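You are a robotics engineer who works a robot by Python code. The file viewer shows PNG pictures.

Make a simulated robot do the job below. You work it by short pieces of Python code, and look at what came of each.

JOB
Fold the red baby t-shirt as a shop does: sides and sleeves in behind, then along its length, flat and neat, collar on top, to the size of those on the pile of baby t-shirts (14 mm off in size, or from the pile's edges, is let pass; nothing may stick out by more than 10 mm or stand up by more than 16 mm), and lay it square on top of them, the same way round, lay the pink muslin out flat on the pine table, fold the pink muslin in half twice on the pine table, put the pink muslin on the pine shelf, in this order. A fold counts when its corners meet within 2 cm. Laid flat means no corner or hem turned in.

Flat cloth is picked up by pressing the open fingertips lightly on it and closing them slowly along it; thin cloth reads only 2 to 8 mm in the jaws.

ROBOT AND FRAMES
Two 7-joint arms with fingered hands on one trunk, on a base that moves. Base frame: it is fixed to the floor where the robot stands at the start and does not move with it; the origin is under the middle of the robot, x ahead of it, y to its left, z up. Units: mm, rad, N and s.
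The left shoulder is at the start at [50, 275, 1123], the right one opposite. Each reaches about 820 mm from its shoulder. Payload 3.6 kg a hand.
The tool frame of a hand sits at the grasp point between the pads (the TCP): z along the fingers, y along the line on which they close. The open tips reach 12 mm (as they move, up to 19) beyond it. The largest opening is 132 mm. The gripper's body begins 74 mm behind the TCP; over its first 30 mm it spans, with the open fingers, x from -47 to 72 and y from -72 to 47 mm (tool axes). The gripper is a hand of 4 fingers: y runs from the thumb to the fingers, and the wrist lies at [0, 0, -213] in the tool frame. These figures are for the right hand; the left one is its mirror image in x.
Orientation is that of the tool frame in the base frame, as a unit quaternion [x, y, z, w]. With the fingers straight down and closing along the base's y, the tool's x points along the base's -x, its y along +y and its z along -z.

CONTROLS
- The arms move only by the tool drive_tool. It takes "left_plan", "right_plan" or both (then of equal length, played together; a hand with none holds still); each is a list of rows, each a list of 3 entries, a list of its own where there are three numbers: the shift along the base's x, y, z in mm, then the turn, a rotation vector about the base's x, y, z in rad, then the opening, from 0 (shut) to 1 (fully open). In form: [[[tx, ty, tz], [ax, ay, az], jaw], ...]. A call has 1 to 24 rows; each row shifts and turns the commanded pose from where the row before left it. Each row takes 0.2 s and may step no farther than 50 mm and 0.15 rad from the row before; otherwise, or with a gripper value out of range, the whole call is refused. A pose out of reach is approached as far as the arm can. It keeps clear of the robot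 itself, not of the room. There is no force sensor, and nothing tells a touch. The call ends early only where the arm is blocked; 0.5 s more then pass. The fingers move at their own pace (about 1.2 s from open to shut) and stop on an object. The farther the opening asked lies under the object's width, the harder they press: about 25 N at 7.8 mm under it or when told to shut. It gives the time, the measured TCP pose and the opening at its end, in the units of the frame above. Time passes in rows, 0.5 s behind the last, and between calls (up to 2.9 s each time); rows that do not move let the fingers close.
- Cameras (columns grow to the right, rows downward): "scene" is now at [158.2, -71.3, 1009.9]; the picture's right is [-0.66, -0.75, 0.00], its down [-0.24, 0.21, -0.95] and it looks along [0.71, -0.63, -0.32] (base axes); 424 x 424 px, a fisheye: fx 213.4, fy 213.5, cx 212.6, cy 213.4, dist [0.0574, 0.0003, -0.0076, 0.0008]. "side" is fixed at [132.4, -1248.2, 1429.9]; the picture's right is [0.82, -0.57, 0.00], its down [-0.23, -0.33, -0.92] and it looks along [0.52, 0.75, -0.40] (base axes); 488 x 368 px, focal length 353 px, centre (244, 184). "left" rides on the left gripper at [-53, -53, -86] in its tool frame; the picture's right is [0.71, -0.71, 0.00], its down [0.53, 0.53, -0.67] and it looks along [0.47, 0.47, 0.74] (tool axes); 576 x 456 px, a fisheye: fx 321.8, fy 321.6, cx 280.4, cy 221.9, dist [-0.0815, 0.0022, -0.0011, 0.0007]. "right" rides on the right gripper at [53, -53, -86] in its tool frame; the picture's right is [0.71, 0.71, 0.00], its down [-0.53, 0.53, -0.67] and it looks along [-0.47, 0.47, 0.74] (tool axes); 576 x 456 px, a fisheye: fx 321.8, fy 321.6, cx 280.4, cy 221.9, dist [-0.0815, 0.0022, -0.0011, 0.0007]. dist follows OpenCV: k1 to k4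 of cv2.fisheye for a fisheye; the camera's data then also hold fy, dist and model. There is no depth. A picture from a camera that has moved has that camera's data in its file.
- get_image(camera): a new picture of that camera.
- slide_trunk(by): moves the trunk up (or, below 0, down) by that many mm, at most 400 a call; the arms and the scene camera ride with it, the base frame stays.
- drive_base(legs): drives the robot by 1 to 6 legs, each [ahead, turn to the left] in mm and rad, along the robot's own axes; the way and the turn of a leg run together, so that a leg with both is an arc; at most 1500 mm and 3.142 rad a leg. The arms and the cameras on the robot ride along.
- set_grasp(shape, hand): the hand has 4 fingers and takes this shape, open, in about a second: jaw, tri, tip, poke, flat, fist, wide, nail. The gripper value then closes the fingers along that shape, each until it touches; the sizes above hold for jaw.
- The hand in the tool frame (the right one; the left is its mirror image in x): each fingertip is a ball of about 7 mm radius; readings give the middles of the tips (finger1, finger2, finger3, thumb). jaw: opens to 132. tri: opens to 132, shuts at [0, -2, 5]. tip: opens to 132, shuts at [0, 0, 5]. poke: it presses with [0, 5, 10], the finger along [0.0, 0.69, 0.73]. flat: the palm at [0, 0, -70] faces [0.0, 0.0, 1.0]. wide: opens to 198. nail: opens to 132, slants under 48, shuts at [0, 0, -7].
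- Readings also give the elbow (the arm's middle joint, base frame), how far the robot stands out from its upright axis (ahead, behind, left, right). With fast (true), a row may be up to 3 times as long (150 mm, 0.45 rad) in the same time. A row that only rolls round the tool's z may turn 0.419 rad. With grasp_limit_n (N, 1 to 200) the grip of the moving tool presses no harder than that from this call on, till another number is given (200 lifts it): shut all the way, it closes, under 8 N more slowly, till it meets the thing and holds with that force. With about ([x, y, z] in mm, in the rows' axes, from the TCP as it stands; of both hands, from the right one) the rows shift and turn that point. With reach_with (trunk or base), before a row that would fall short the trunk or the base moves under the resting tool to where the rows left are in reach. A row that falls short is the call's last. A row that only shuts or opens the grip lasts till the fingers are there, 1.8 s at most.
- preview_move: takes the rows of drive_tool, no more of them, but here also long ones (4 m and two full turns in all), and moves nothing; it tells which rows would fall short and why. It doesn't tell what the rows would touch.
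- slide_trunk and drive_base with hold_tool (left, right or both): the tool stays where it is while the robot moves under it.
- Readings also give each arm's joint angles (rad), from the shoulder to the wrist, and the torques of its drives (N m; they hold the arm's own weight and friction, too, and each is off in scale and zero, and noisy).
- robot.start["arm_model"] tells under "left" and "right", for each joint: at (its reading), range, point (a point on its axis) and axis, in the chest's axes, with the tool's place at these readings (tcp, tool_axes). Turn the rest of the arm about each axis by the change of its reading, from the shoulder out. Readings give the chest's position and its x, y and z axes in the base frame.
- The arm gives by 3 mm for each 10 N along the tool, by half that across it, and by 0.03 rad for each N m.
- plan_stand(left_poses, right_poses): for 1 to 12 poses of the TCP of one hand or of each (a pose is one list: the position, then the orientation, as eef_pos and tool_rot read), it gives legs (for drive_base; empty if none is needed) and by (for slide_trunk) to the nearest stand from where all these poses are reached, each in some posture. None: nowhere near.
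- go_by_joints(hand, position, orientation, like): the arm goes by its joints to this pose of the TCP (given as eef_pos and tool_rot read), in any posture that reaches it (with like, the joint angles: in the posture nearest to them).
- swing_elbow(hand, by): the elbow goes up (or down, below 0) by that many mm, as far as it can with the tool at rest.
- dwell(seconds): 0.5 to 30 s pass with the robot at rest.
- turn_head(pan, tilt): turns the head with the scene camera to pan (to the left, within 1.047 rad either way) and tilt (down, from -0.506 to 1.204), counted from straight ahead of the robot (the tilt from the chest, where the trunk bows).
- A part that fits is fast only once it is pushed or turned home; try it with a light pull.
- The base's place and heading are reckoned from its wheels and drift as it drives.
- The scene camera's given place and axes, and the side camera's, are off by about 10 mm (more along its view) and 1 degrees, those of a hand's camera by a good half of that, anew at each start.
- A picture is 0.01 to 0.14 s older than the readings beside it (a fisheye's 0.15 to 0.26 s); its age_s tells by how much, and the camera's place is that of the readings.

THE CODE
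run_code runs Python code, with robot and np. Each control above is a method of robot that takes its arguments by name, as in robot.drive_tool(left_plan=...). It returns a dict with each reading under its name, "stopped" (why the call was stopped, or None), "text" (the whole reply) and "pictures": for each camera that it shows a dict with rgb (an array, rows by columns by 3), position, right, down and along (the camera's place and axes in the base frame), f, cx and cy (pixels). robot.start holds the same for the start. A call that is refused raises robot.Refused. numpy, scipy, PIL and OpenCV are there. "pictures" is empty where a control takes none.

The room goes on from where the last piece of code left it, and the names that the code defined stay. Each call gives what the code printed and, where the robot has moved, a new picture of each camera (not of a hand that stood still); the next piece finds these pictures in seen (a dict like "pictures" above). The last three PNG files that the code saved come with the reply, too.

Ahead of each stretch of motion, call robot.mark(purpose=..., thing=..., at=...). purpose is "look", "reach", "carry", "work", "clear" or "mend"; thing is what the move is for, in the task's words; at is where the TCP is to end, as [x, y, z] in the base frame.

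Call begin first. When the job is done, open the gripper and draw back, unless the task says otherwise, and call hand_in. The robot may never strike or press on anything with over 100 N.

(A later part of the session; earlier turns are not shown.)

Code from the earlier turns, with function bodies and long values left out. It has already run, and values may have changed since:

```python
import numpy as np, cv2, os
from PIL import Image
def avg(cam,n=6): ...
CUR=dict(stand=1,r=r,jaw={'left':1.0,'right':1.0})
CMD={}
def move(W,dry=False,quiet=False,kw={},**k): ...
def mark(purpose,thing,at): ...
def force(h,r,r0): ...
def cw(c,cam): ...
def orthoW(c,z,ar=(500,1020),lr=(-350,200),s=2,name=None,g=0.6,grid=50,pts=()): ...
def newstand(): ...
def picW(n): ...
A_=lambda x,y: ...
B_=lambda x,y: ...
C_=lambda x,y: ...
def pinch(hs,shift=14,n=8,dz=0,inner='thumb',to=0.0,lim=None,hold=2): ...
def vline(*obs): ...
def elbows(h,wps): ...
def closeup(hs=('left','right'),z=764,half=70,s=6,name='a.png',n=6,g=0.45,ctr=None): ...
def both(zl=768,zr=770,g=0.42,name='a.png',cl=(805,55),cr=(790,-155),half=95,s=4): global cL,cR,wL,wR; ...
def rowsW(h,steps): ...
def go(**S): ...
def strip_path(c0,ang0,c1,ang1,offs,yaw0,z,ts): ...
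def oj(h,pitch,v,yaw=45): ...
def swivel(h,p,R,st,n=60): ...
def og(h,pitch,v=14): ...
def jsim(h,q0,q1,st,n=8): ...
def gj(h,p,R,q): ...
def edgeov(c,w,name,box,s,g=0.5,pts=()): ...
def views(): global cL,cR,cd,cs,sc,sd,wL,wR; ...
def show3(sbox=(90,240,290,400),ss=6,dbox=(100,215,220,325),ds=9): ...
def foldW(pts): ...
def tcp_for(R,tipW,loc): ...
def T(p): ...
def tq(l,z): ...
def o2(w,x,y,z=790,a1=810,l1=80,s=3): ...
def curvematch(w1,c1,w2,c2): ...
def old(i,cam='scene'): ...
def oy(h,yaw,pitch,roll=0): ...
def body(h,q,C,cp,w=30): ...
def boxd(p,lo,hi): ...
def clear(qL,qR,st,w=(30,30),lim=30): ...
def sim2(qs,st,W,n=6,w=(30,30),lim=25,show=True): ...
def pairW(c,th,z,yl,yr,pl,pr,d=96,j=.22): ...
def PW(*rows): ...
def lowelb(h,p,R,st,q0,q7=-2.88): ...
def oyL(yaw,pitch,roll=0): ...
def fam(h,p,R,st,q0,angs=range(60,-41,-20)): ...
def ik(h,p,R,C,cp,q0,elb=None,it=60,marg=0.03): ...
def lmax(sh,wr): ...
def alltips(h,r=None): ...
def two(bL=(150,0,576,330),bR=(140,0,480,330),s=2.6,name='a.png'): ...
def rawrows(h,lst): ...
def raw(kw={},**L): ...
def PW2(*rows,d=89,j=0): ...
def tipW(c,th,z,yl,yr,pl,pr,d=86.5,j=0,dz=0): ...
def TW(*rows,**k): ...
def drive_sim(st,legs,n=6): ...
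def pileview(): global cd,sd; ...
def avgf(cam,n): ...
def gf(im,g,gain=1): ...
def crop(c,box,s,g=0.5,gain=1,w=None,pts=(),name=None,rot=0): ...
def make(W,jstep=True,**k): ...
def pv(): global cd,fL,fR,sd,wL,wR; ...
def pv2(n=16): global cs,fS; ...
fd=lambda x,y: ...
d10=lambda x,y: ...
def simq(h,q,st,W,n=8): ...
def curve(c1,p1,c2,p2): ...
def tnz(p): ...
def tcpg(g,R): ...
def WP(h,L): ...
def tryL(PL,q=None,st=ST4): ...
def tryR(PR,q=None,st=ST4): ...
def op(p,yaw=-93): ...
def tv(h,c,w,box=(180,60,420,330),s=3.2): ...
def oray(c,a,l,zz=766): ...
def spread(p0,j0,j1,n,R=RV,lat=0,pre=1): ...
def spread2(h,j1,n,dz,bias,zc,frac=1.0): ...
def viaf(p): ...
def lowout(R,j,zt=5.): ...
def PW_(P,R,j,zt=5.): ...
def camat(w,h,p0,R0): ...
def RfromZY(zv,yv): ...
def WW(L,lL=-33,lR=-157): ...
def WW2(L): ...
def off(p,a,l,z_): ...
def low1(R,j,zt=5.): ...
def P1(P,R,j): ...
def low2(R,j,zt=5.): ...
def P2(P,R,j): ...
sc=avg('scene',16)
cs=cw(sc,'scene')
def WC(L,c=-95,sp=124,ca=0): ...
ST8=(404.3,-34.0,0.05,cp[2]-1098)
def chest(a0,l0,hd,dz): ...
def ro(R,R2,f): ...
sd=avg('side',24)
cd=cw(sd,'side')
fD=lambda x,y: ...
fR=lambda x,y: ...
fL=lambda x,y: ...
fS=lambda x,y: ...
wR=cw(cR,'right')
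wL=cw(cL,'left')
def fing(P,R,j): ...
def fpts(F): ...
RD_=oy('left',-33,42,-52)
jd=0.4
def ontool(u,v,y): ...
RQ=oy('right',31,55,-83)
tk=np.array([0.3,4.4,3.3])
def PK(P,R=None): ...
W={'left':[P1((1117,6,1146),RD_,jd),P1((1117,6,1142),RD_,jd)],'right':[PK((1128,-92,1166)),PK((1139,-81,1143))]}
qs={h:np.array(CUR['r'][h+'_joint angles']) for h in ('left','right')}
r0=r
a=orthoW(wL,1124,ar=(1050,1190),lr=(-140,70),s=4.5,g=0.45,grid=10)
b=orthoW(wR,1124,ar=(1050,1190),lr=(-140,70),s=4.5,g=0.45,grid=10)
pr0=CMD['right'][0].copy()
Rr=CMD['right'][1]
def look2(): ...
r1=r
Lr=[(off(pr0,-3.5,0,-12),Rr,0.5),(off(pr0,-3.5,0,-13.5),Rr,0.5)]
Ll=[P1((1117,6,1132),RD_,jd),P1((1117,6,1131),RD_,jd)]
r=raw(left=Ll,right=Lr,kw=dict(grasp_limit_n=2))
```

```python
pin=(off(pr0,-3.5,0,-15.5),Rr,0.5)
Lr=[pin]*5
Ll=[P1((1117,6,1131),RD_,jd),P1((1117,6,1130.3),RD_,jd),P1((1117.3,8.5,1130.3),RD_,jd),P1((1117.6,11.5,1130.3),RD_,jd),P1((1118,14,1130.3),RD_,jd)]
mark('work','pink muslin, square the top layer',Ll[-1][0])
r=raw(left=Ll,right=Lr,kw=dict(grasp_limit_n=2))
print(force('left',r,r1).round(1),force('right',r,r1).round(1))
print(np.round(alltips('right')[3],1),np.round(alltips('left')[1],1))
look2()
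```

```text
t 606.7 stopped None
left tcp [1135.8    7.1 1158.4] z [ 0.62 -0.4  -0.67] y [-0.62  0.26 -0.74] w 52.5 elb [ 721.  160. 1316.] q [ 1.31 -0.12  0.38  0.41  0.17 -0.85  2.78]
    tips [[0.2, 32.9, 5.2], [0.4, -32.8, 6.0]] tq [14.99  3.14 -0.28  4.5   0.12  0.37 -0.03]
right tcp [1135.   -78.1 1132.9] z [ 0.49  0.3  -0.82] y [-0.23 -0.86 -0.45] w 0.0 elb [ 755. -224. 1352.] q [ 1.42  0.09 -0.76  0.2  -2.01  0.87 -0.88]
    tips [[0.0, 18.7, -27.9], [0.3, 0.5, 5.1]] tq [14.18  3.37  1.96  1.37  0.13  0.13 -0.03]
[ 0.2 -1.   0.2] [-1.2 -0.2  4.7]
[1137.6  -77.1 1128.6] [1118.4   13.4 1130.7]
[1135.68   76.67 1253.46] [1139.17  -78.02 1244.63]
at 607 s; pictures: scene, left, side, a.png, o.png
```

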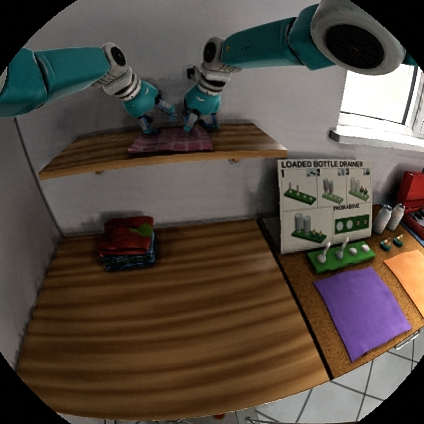

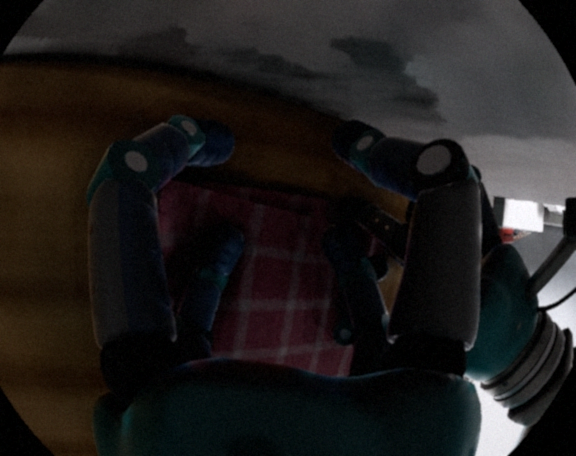

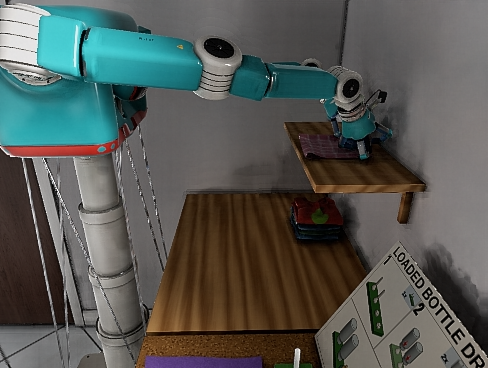

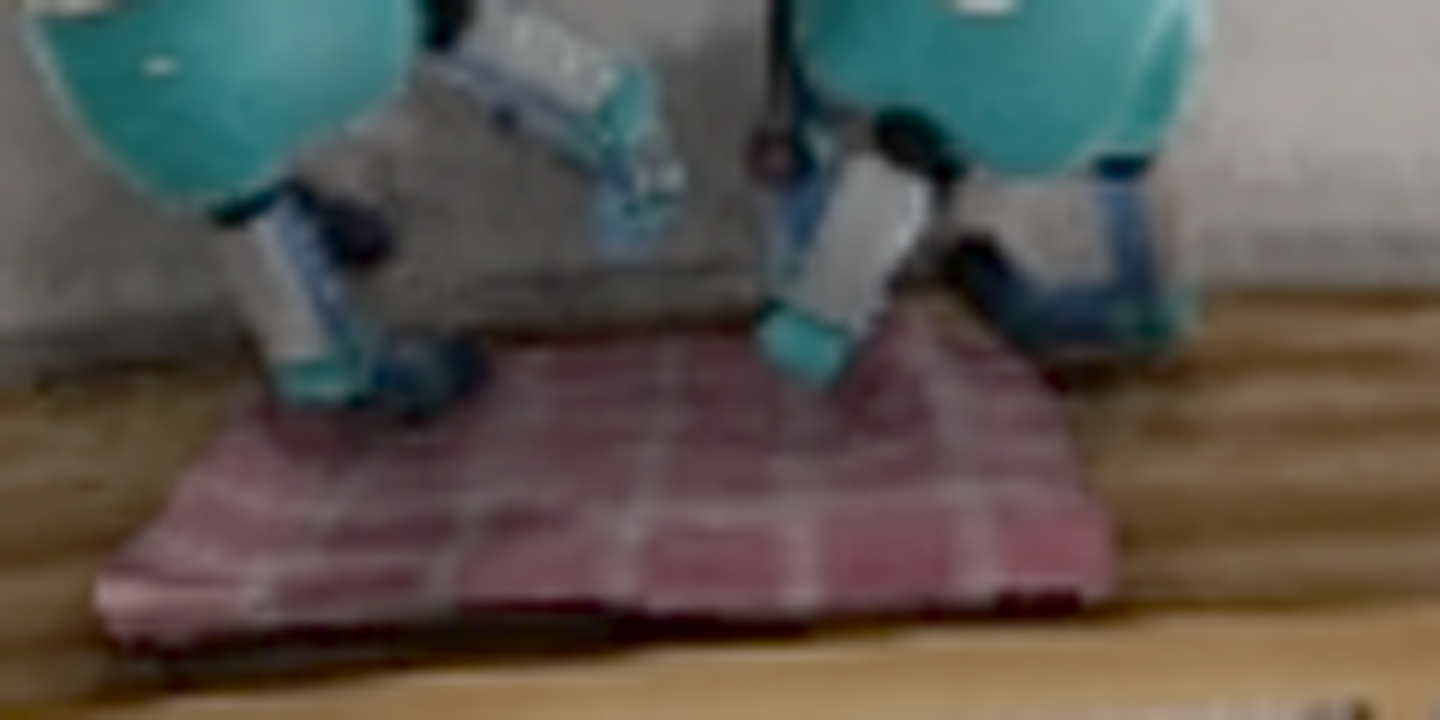

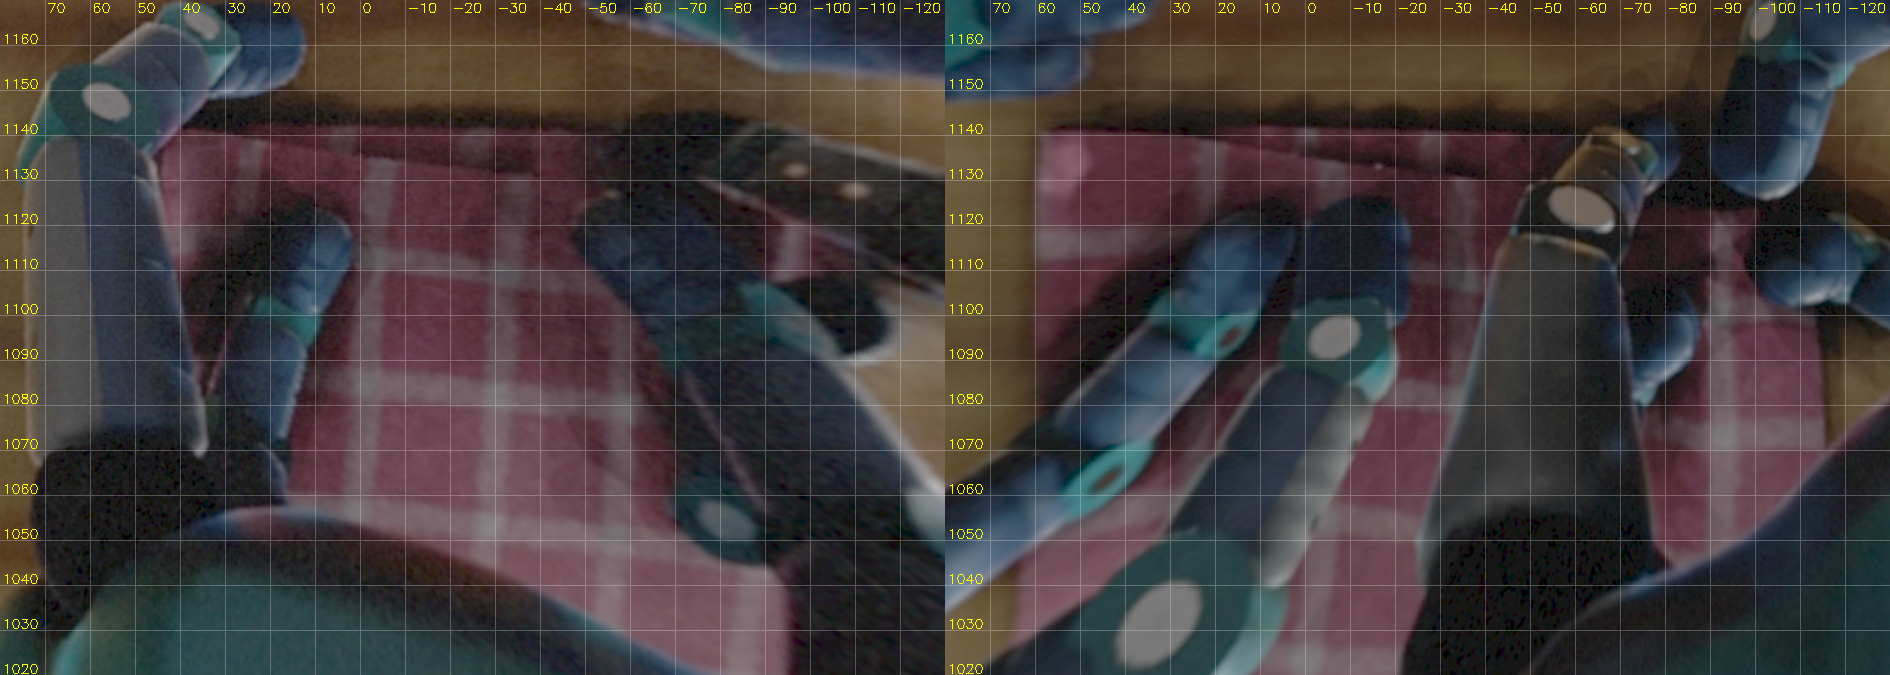

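```python
r2=r
Ll=[P1((1118,13,1128.5),RD_,jd),P1((1118,13,1127.6),RD_,jd),P1((1118.3,16,1127.6),RD_,jd),P1((1118.6,19.5,1127.6),RD_,jd)]
r=raw(left=Ll,kw=dict(grasp_limit_n=2))
print(force('left',r,r1).round(1),force('right',r,r1).round(1))
print(np.round(alltips('right')[3],1),np.round(alltips('left')[1],1),r['left_fingertips'])
look2()
```

```text
t 608.7 stopped None
left tcp [1135.7   13.  1155.8] z [ 0.62 -0.4  -0.67] y [-0.62  0.26 -0.74] w 51.6 elb [ 721.  162. 1311.] q [ 1.29 -0.12  0.38  0.43  0.17 -0.86  2.77]
    tips [[0.4, 31.7, 5.1], [0.4, -32.8, 6.0]] tq [13.75  3.7  -0.49  3.25 -0.21  0.13  0.  ]
[ 0.7 -2.2  2. ] [-0.6 -0.4  4.4]
[1137.4  -77.3 1128.6] [1119.    18.9 1129.1] [[-32.7, 1.0, 4.6], [0.4, 31.7, 5.1], [32.7, -0.1, 6.6], [0.4, -32.8, 6.0]]
[1135.62   82.58 1251.07] [1138.98  -78.27 1244.63]
at 609 s; pictures: scene, left, side, a.png, o.png
```

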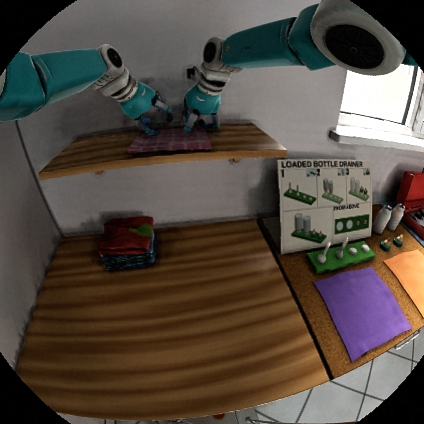

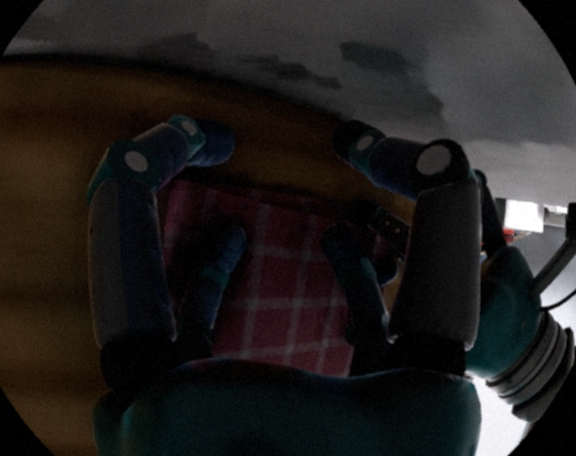

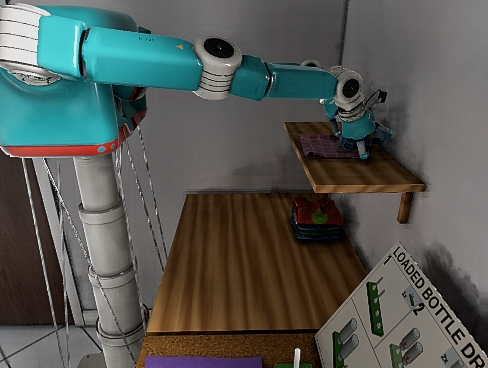

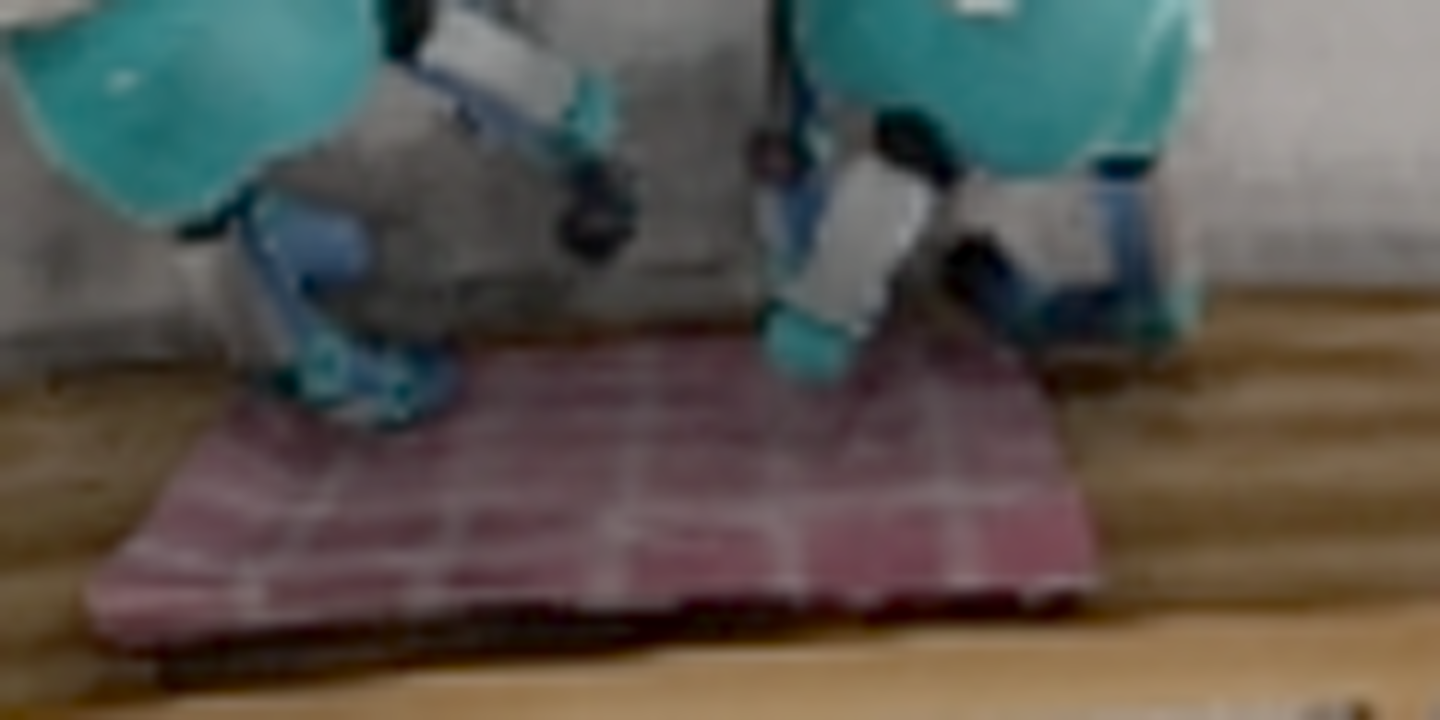

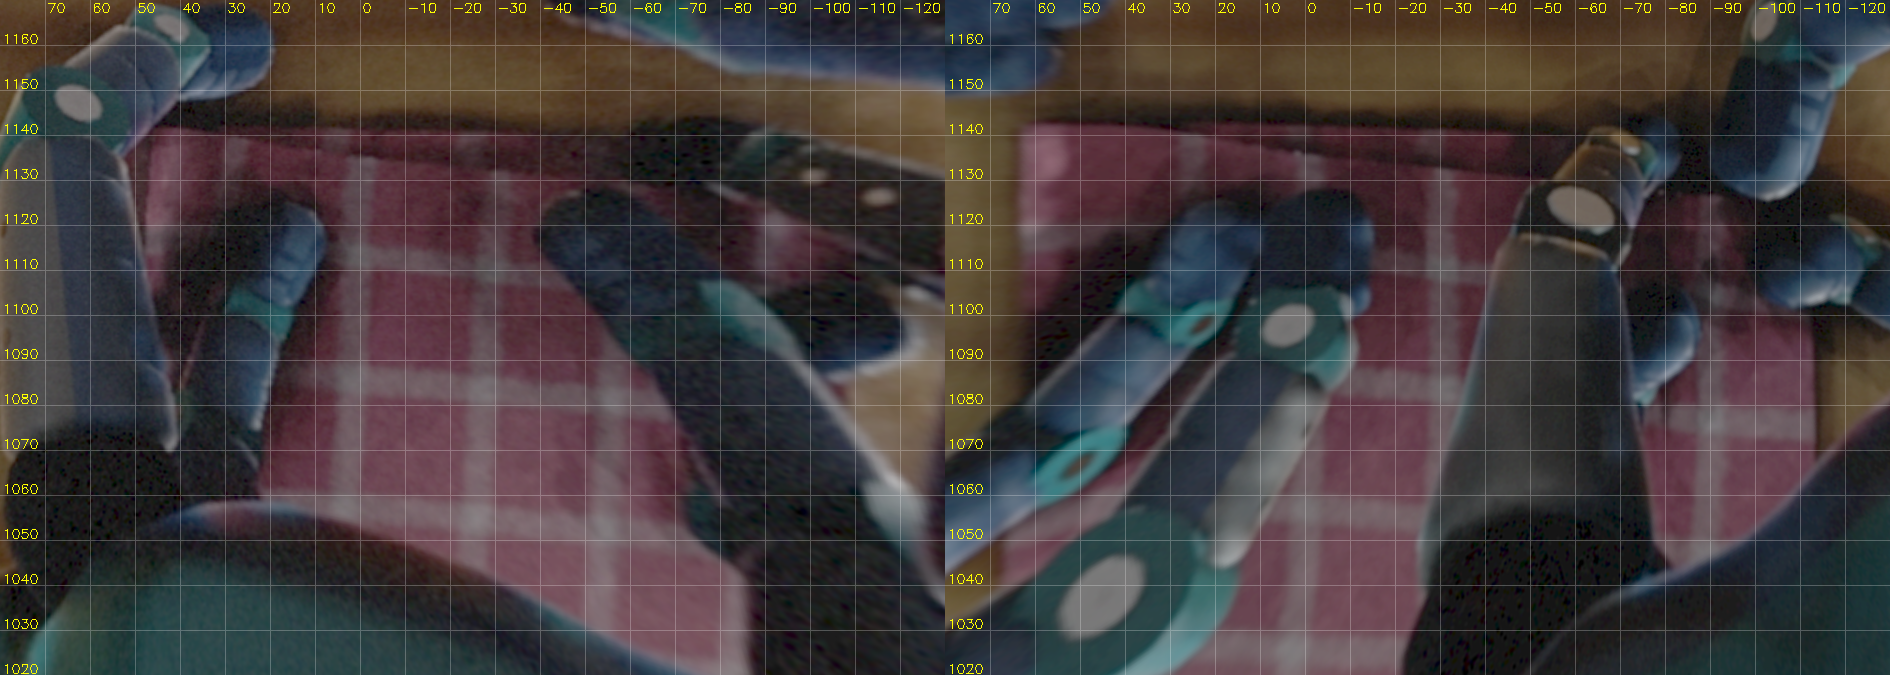

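```python
Ll=[P1((1119.2,22,1127.8),RD_,jd),P1((1119.8,24.5,1127.8),RD_,jd),P1((1120.4,26.5,1127.8),RD_,jd)]
r=raw(left=Ll,kw=dict(grasp_limit_n=2))
print(force('left',r,r1).round(1),force('right',r,r1).round(1))
print(np.round(alltips('right')[3],1),np.round(alltips('left')[1],1),r['left_fingertips'])
look2()
```

```text
t 609.6 stopped None
left tcp [1137.8   18.9 1155.9] z [ 0.62 -0.4  -0.67] y [-0.63  0.26 -0.74] w 52.2 elb [ 723.  166. 1315.] q [ 1.3  -0.1   0.39  0.41  0.18 -0.86  2.75]
    tips [[0.4, 31.7, 5.1], [0.4, -32.8, 6.0]] tq [13.37  3.68 -0.26  2.78 -0.28  0.11 -0.1 ]
[ 0.5 -2.2  2.7] [-0.1 -0.4  4.1]
[1138.4  -76.5 1128.5] [1121.    24.8 1129.2] [[-32.7, 1.0, 4.6], [0.4, 31.7, 5.1], [32.7, -0.1, 6.6], [0.4, -32.8, 6.0]]
[1137.77   88.43 1251.17] [1138.84  -78.24 1244.83]
at 610 s; pictures: scene, left, side, a.png, o.png
```

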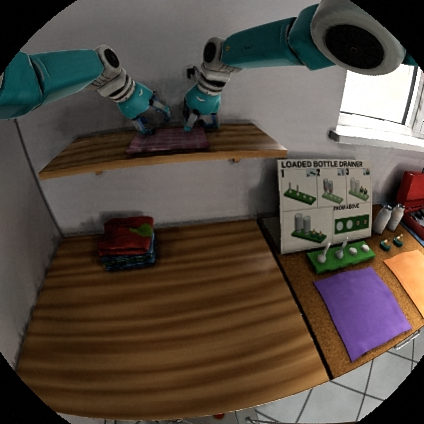

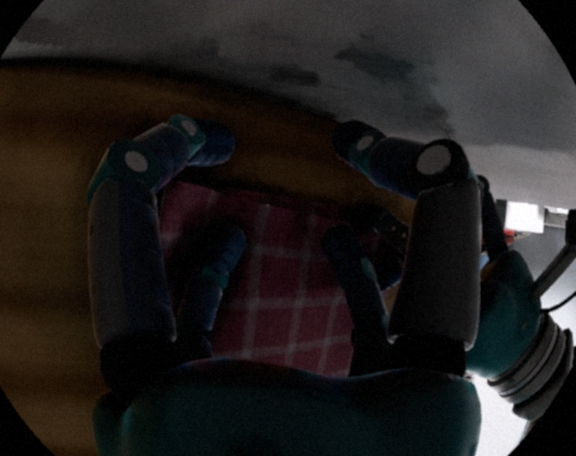

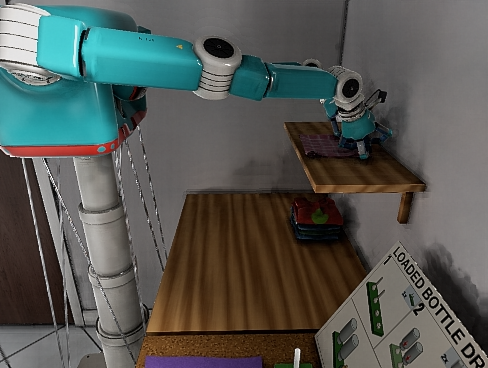

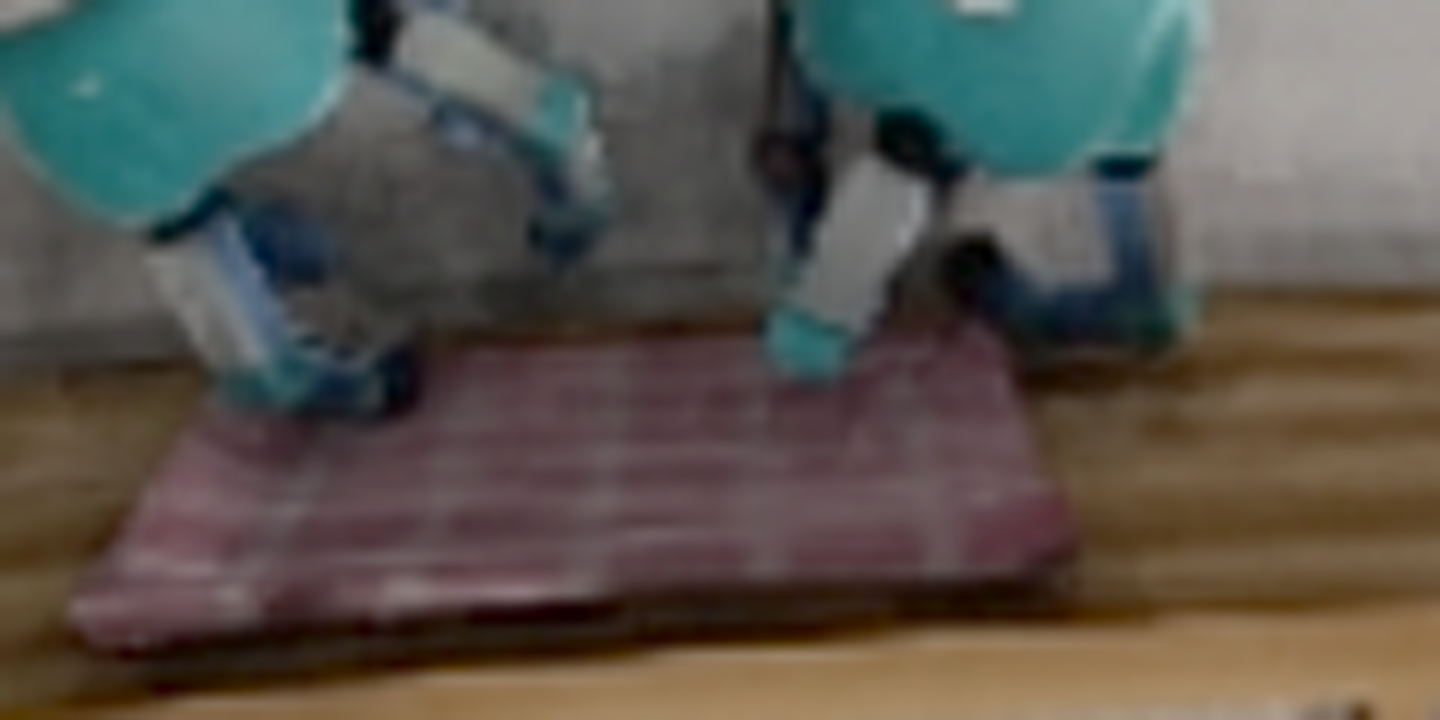

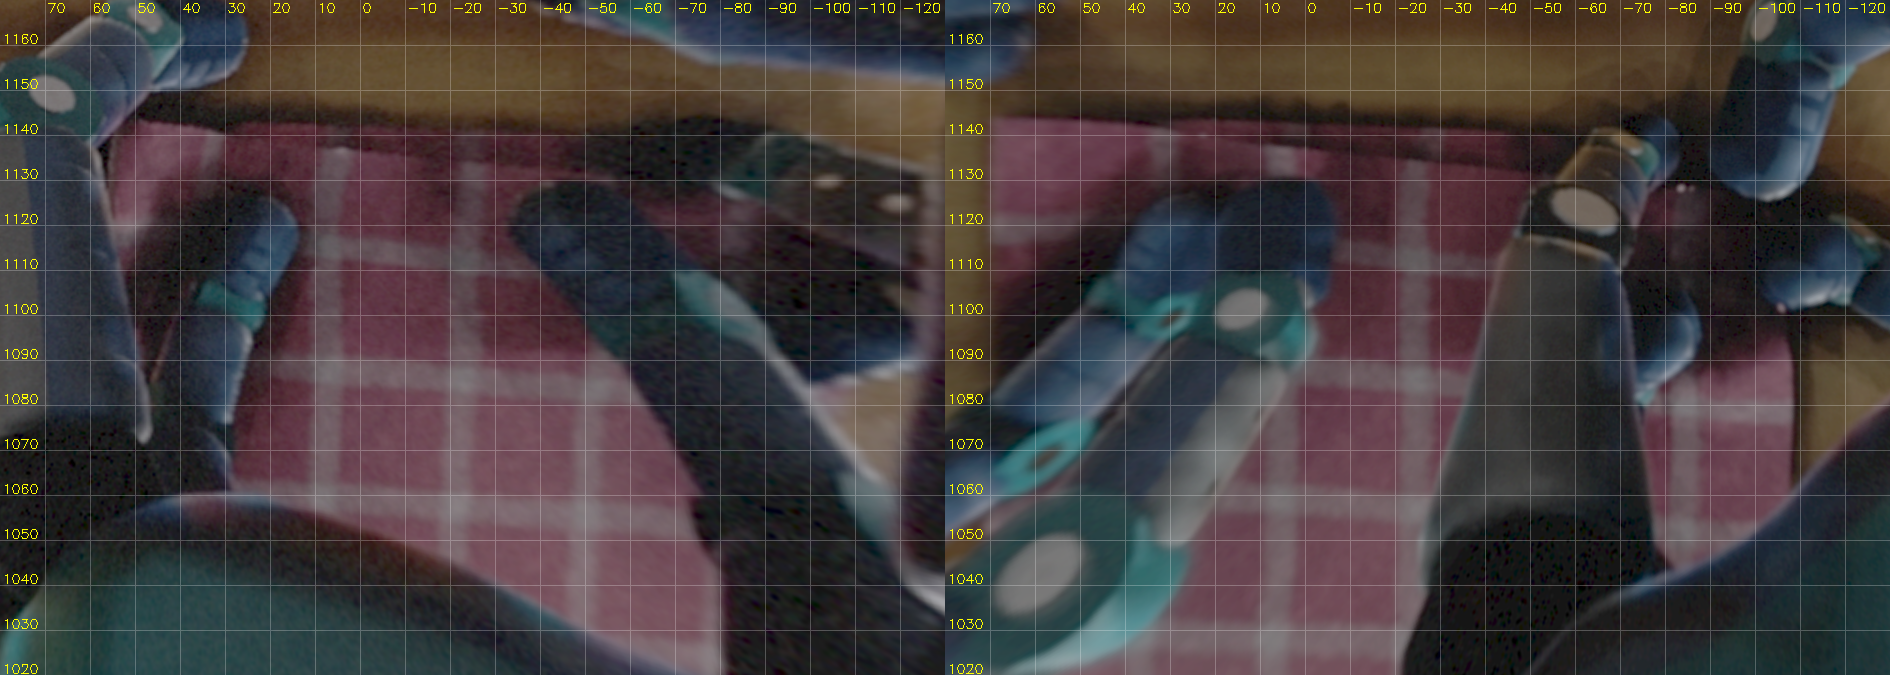

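```python
Ll=[P1((1120.4,26.5,1132),RD_,jd),P1((1121,32,1133),RD_,jd),P1((1122,40,1132.5),RD_,jd),P1((1122,47,1131.5),RD_,jd),P1((1122,50,1130.5),RD_,jd),P1((1122,50,1130.5),RD_,jd),P1((1122,50,1137),RD_,jd),P1((1120,58,1150),RD_,jd),P1((1112,80,1158),RD_,jd),P1((1108,92,1160),RD_,jd)]
mark('work','pink muslin, smooth the left edge',Ll[-1][0])
r=raw(left=Ll,kw=dict(grasp_limit_n=2))
print(force('right',r,r1).round(1))
views()
crop(sc,(110,100,230,160),12,g=0.6,w=cs,name='a.png')
a=orthoW(wL,1124,ar=(1020,1170),lr=(-110,100),s=4.5,g=0.45,grid=10)
b=orthoW(wR,1124,ar=(1020,1170),lr=(-120,90),s=4.5,g=0.45,grid=10)
Image.fromarray(np.hstack([a,b])).save('o.png'); print(wL['position'],wR['position'])
```

```text
t 612.3 stopped None
left tcp [1124.9   85.7 1187.7] z [ 0.62 -0.4  -0.67] y [-0.62  0.26 -0.74] w 51.9 elb [ 710.  187. 1268.] q [ 1.14 -0.08  0.39  0.85  0.2  -1.17  2.7 ]
    tips [[0.3, 33.1, 4.4], [0.4, -32.8, 6.0]] tq [15.57  1.96 -0.79  4.4   0.08  0.33  0.06]
[-1.   0.2  4.2]
[1124.97  155.28 1282.76] [1138.98  -77.91 1245.03]
at 612 s; pictures: scene, left, side, a.png, o.png
```

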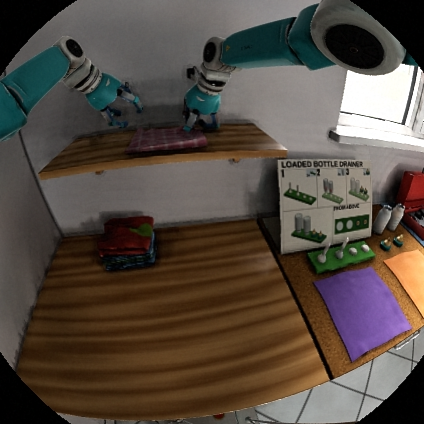

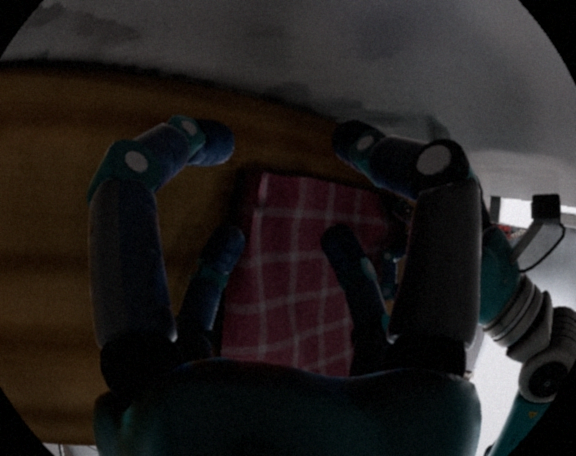

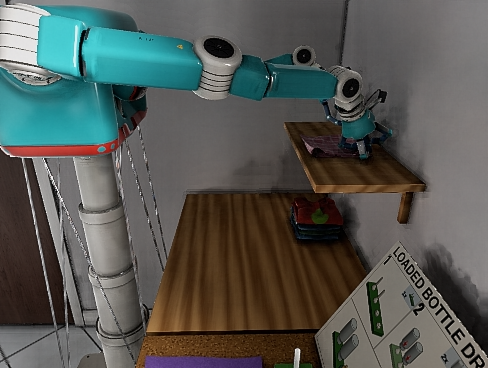

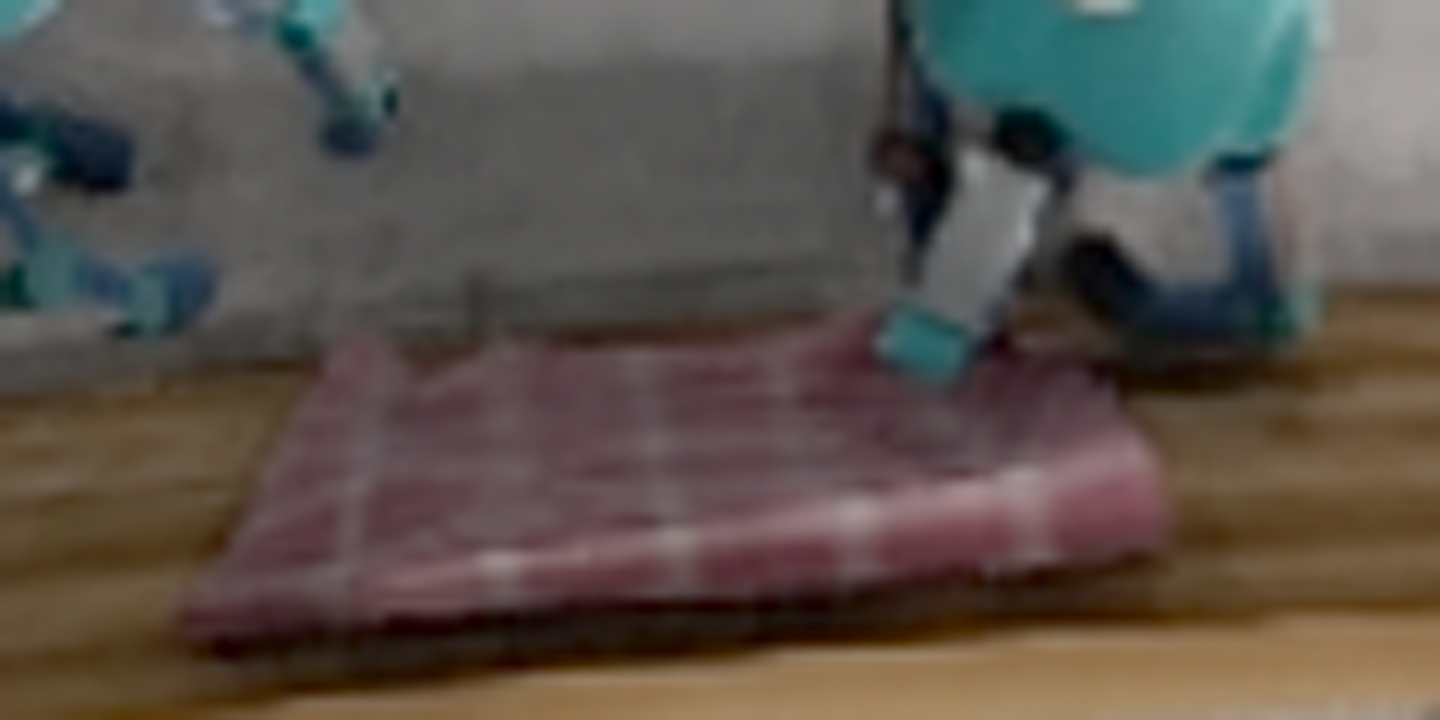

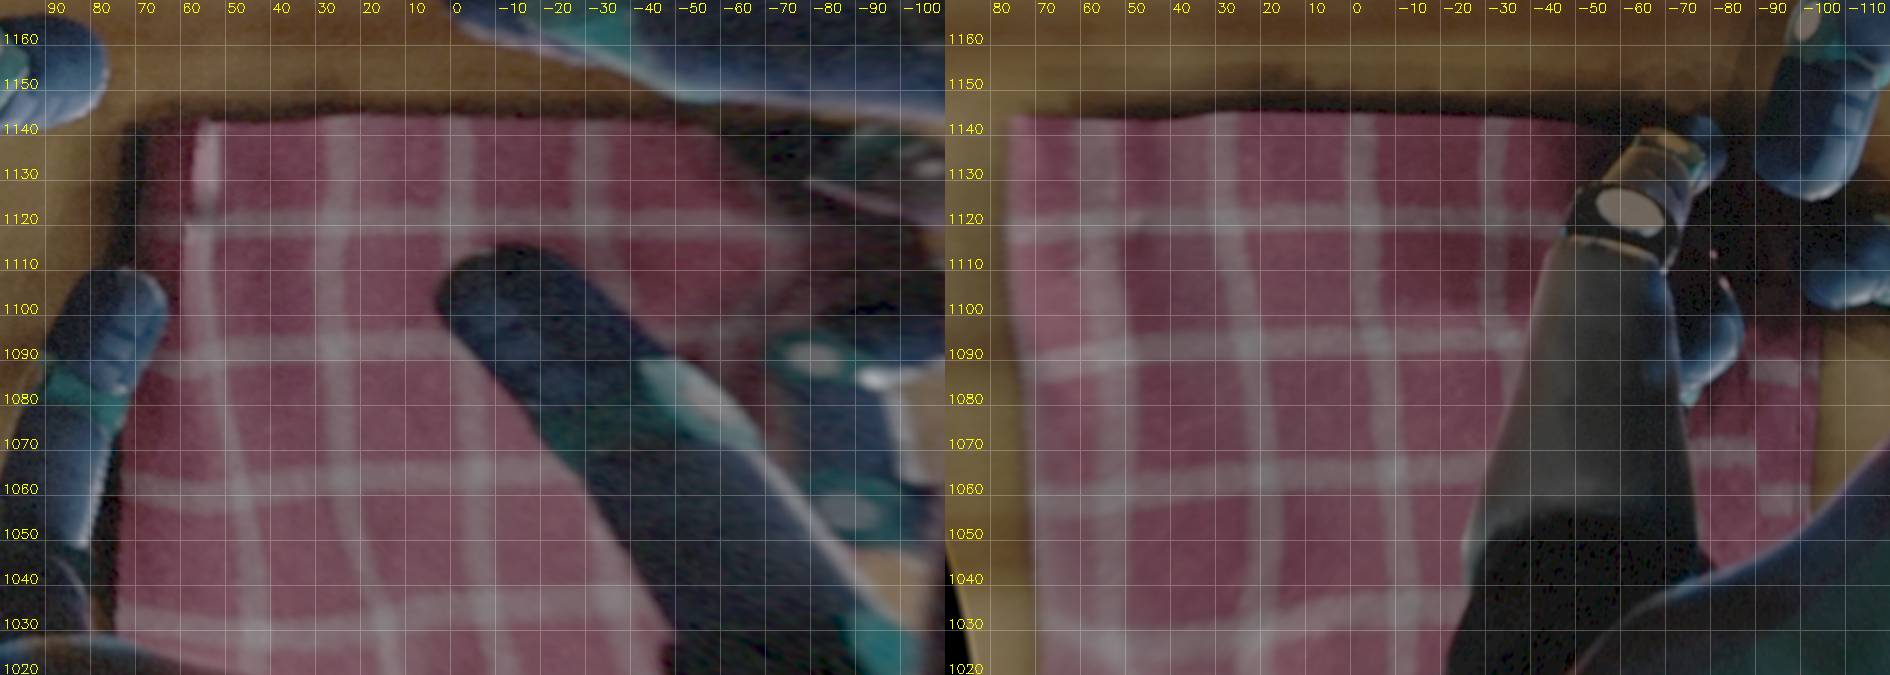

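```python
cR=avg('right',32); cL=avg('left',32); wR=cw(cR,'right'); wL=cw(cL,'left'); sd=avg('side',12); cd=cw(sd,'side')
a=orthoW(wL,1124,ar=(1060,1160),lr=(0,100),s=9,g=0.35,grid=10)
b=orthoW(wR,1124,ar=(1040,1160),lr=(-130,-30),s=7.5,g=0.3,grid=10)
Image.fromarray(np.hstack([a,b])).save('o.png')
crop(sd,(295,115,400,175),13,g=0.5,name='b.png')
crop(cL,(200,150,440,370),5,g=0.35,name='a.png')
```

```text
at 612 s; pictures: o.png, b.png, a.png
```

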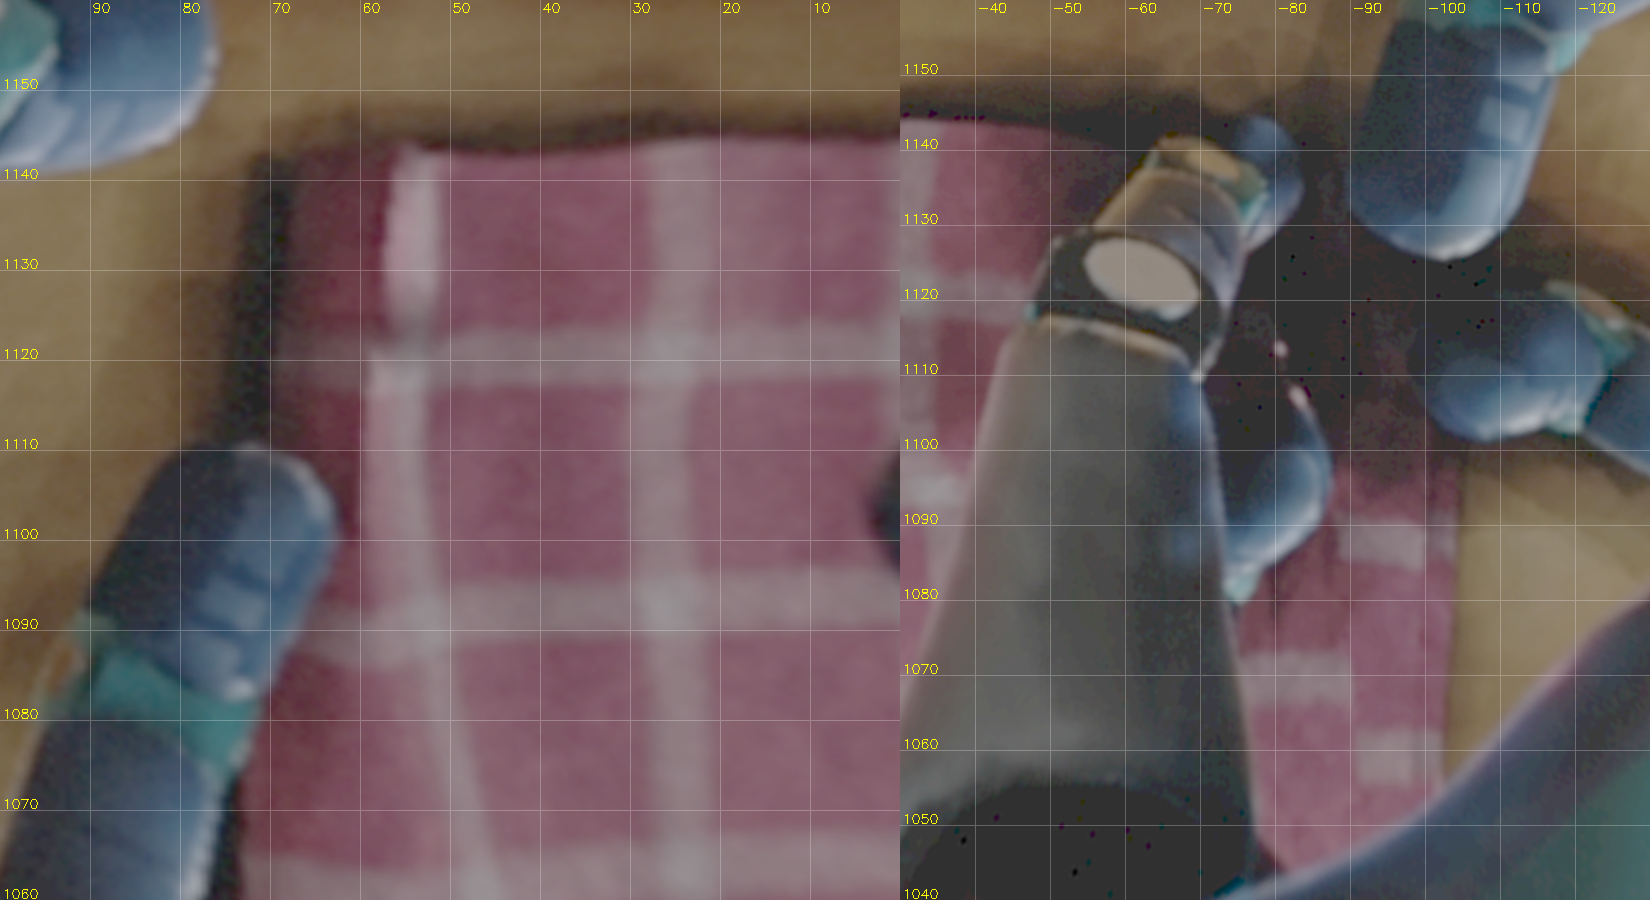

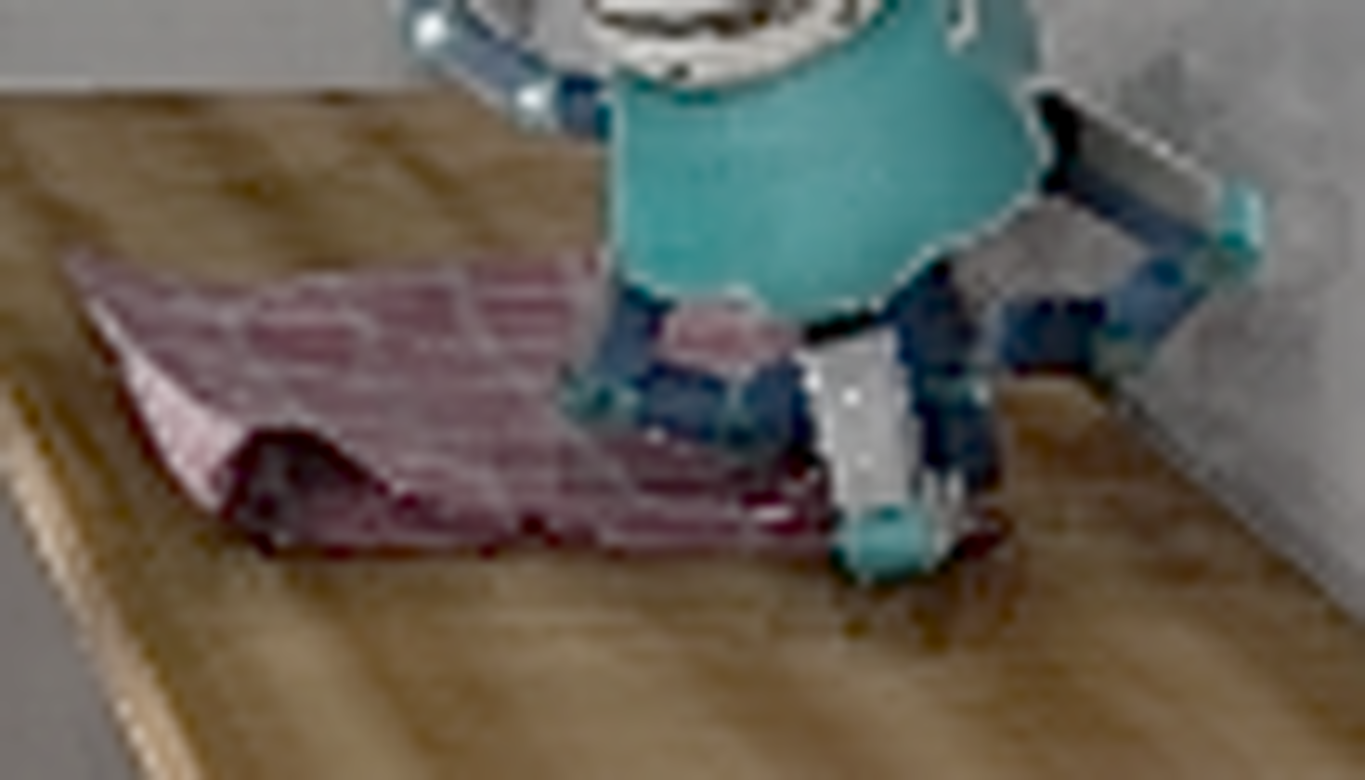

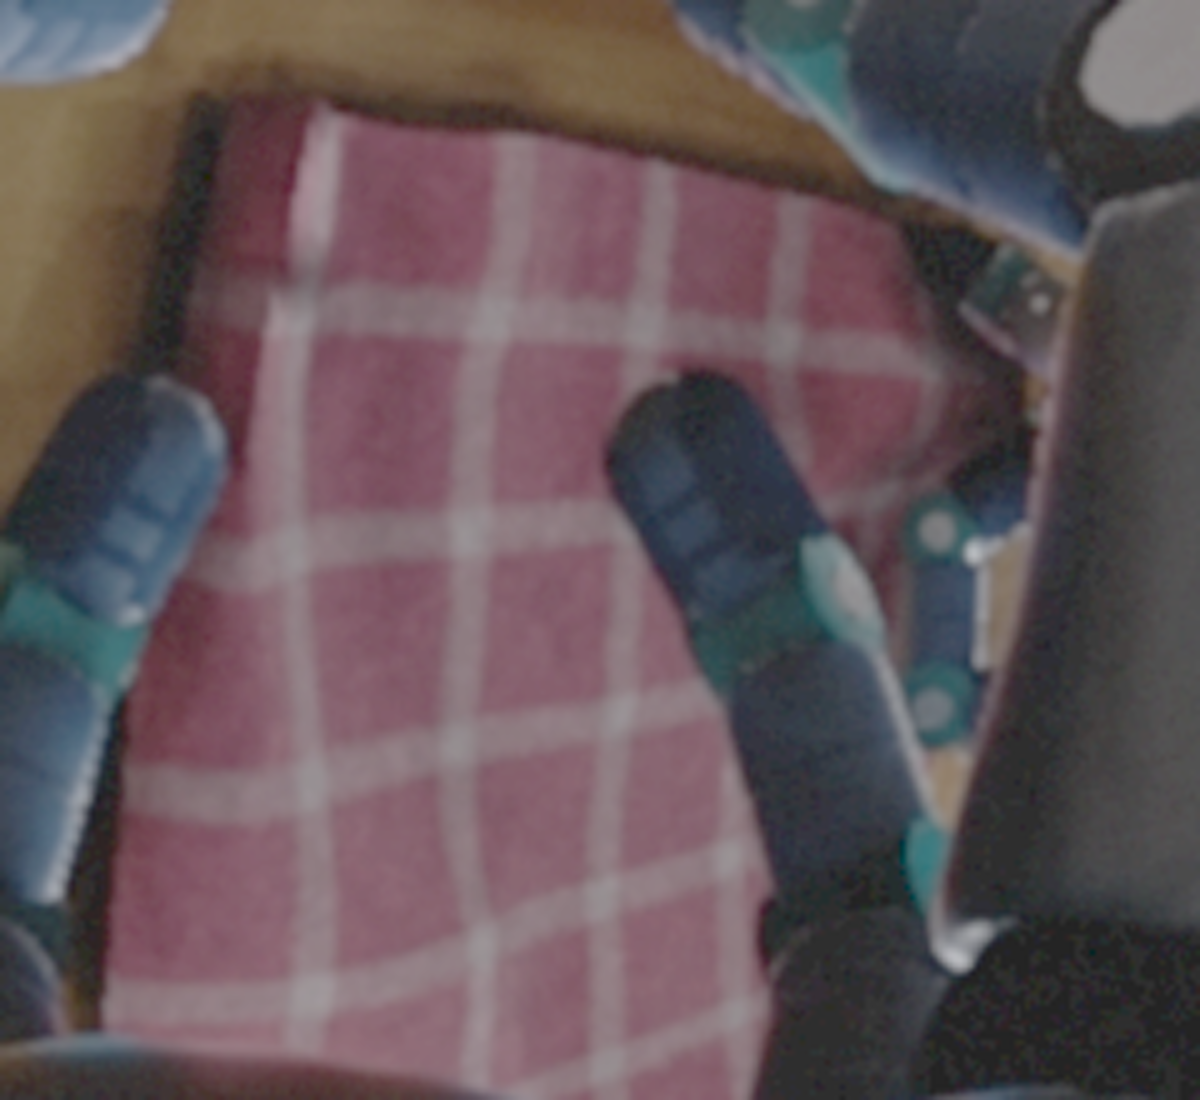

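```python
Lr=[(off(pr0,-3.5,0,-10),Rr,0.5),(off(pr0,-3.5,-7,-5),Rr,0.5),(off(pr0,-5,-18,4),Rr,0.5),(off(pr0,-12,-32,18),Rr,0.5),(off(pr0,-18,-42,28),Rr,0.5)]
mark('mend','pink muslin, top layer drawn too far',Lr[-1][0])
r=raw(right=Lr,kw=dict(grasp_limit_n=2))
def look3(zo=1124):
    global cR,cL,wR,wL
    views(); cR=avg('right',16); cL=avg('left',16); wR=cw(cR,'right'); wL=cw(cL,'left')
    a=crop(sc,(110,105,230,160),11,g=0.6); b=crop(sd,(285,120,405,175),11,g=0.5)
    Image.fromarray(np.vstack([a,b])).save('a.png')
    a=orthoW(wL,zo,ar=(960,1170),lr=(-130,90),s=4.3,g=0.45,grid=10)
    b=orthoW(wR,zo,ar=(960,1170),lr=(-130,90),s=4.3,g=0.45,grid=10)
    Image.fromarray(np.hstack([a,b])).save('o.png'); print(wL['position'],wR['position'])
look3()
```

```text
t 614.2 stopped None
right tcp [1120.4 -120.2 1175.4] z [ 0.49  0.3  -0.82] y [-0.23 -0.86 -0.45] w 0.0 elb [ 765. -333. 1343.] q [ 1.32  0.43 -0.96  0.83 -1.96  1.02 -0.55]
    tips [[0.0, 18.7, -27.9], [0.0, -0.4, 5.9]] tq [16.94  3.78  5.37  1.01  0.12 -0.24 -0.12]
[1125.69  154.93 1282.37] [1124.41 -120.   1287.22]
at 614 s; pictures: scene, right, side, a.png, o.png
```

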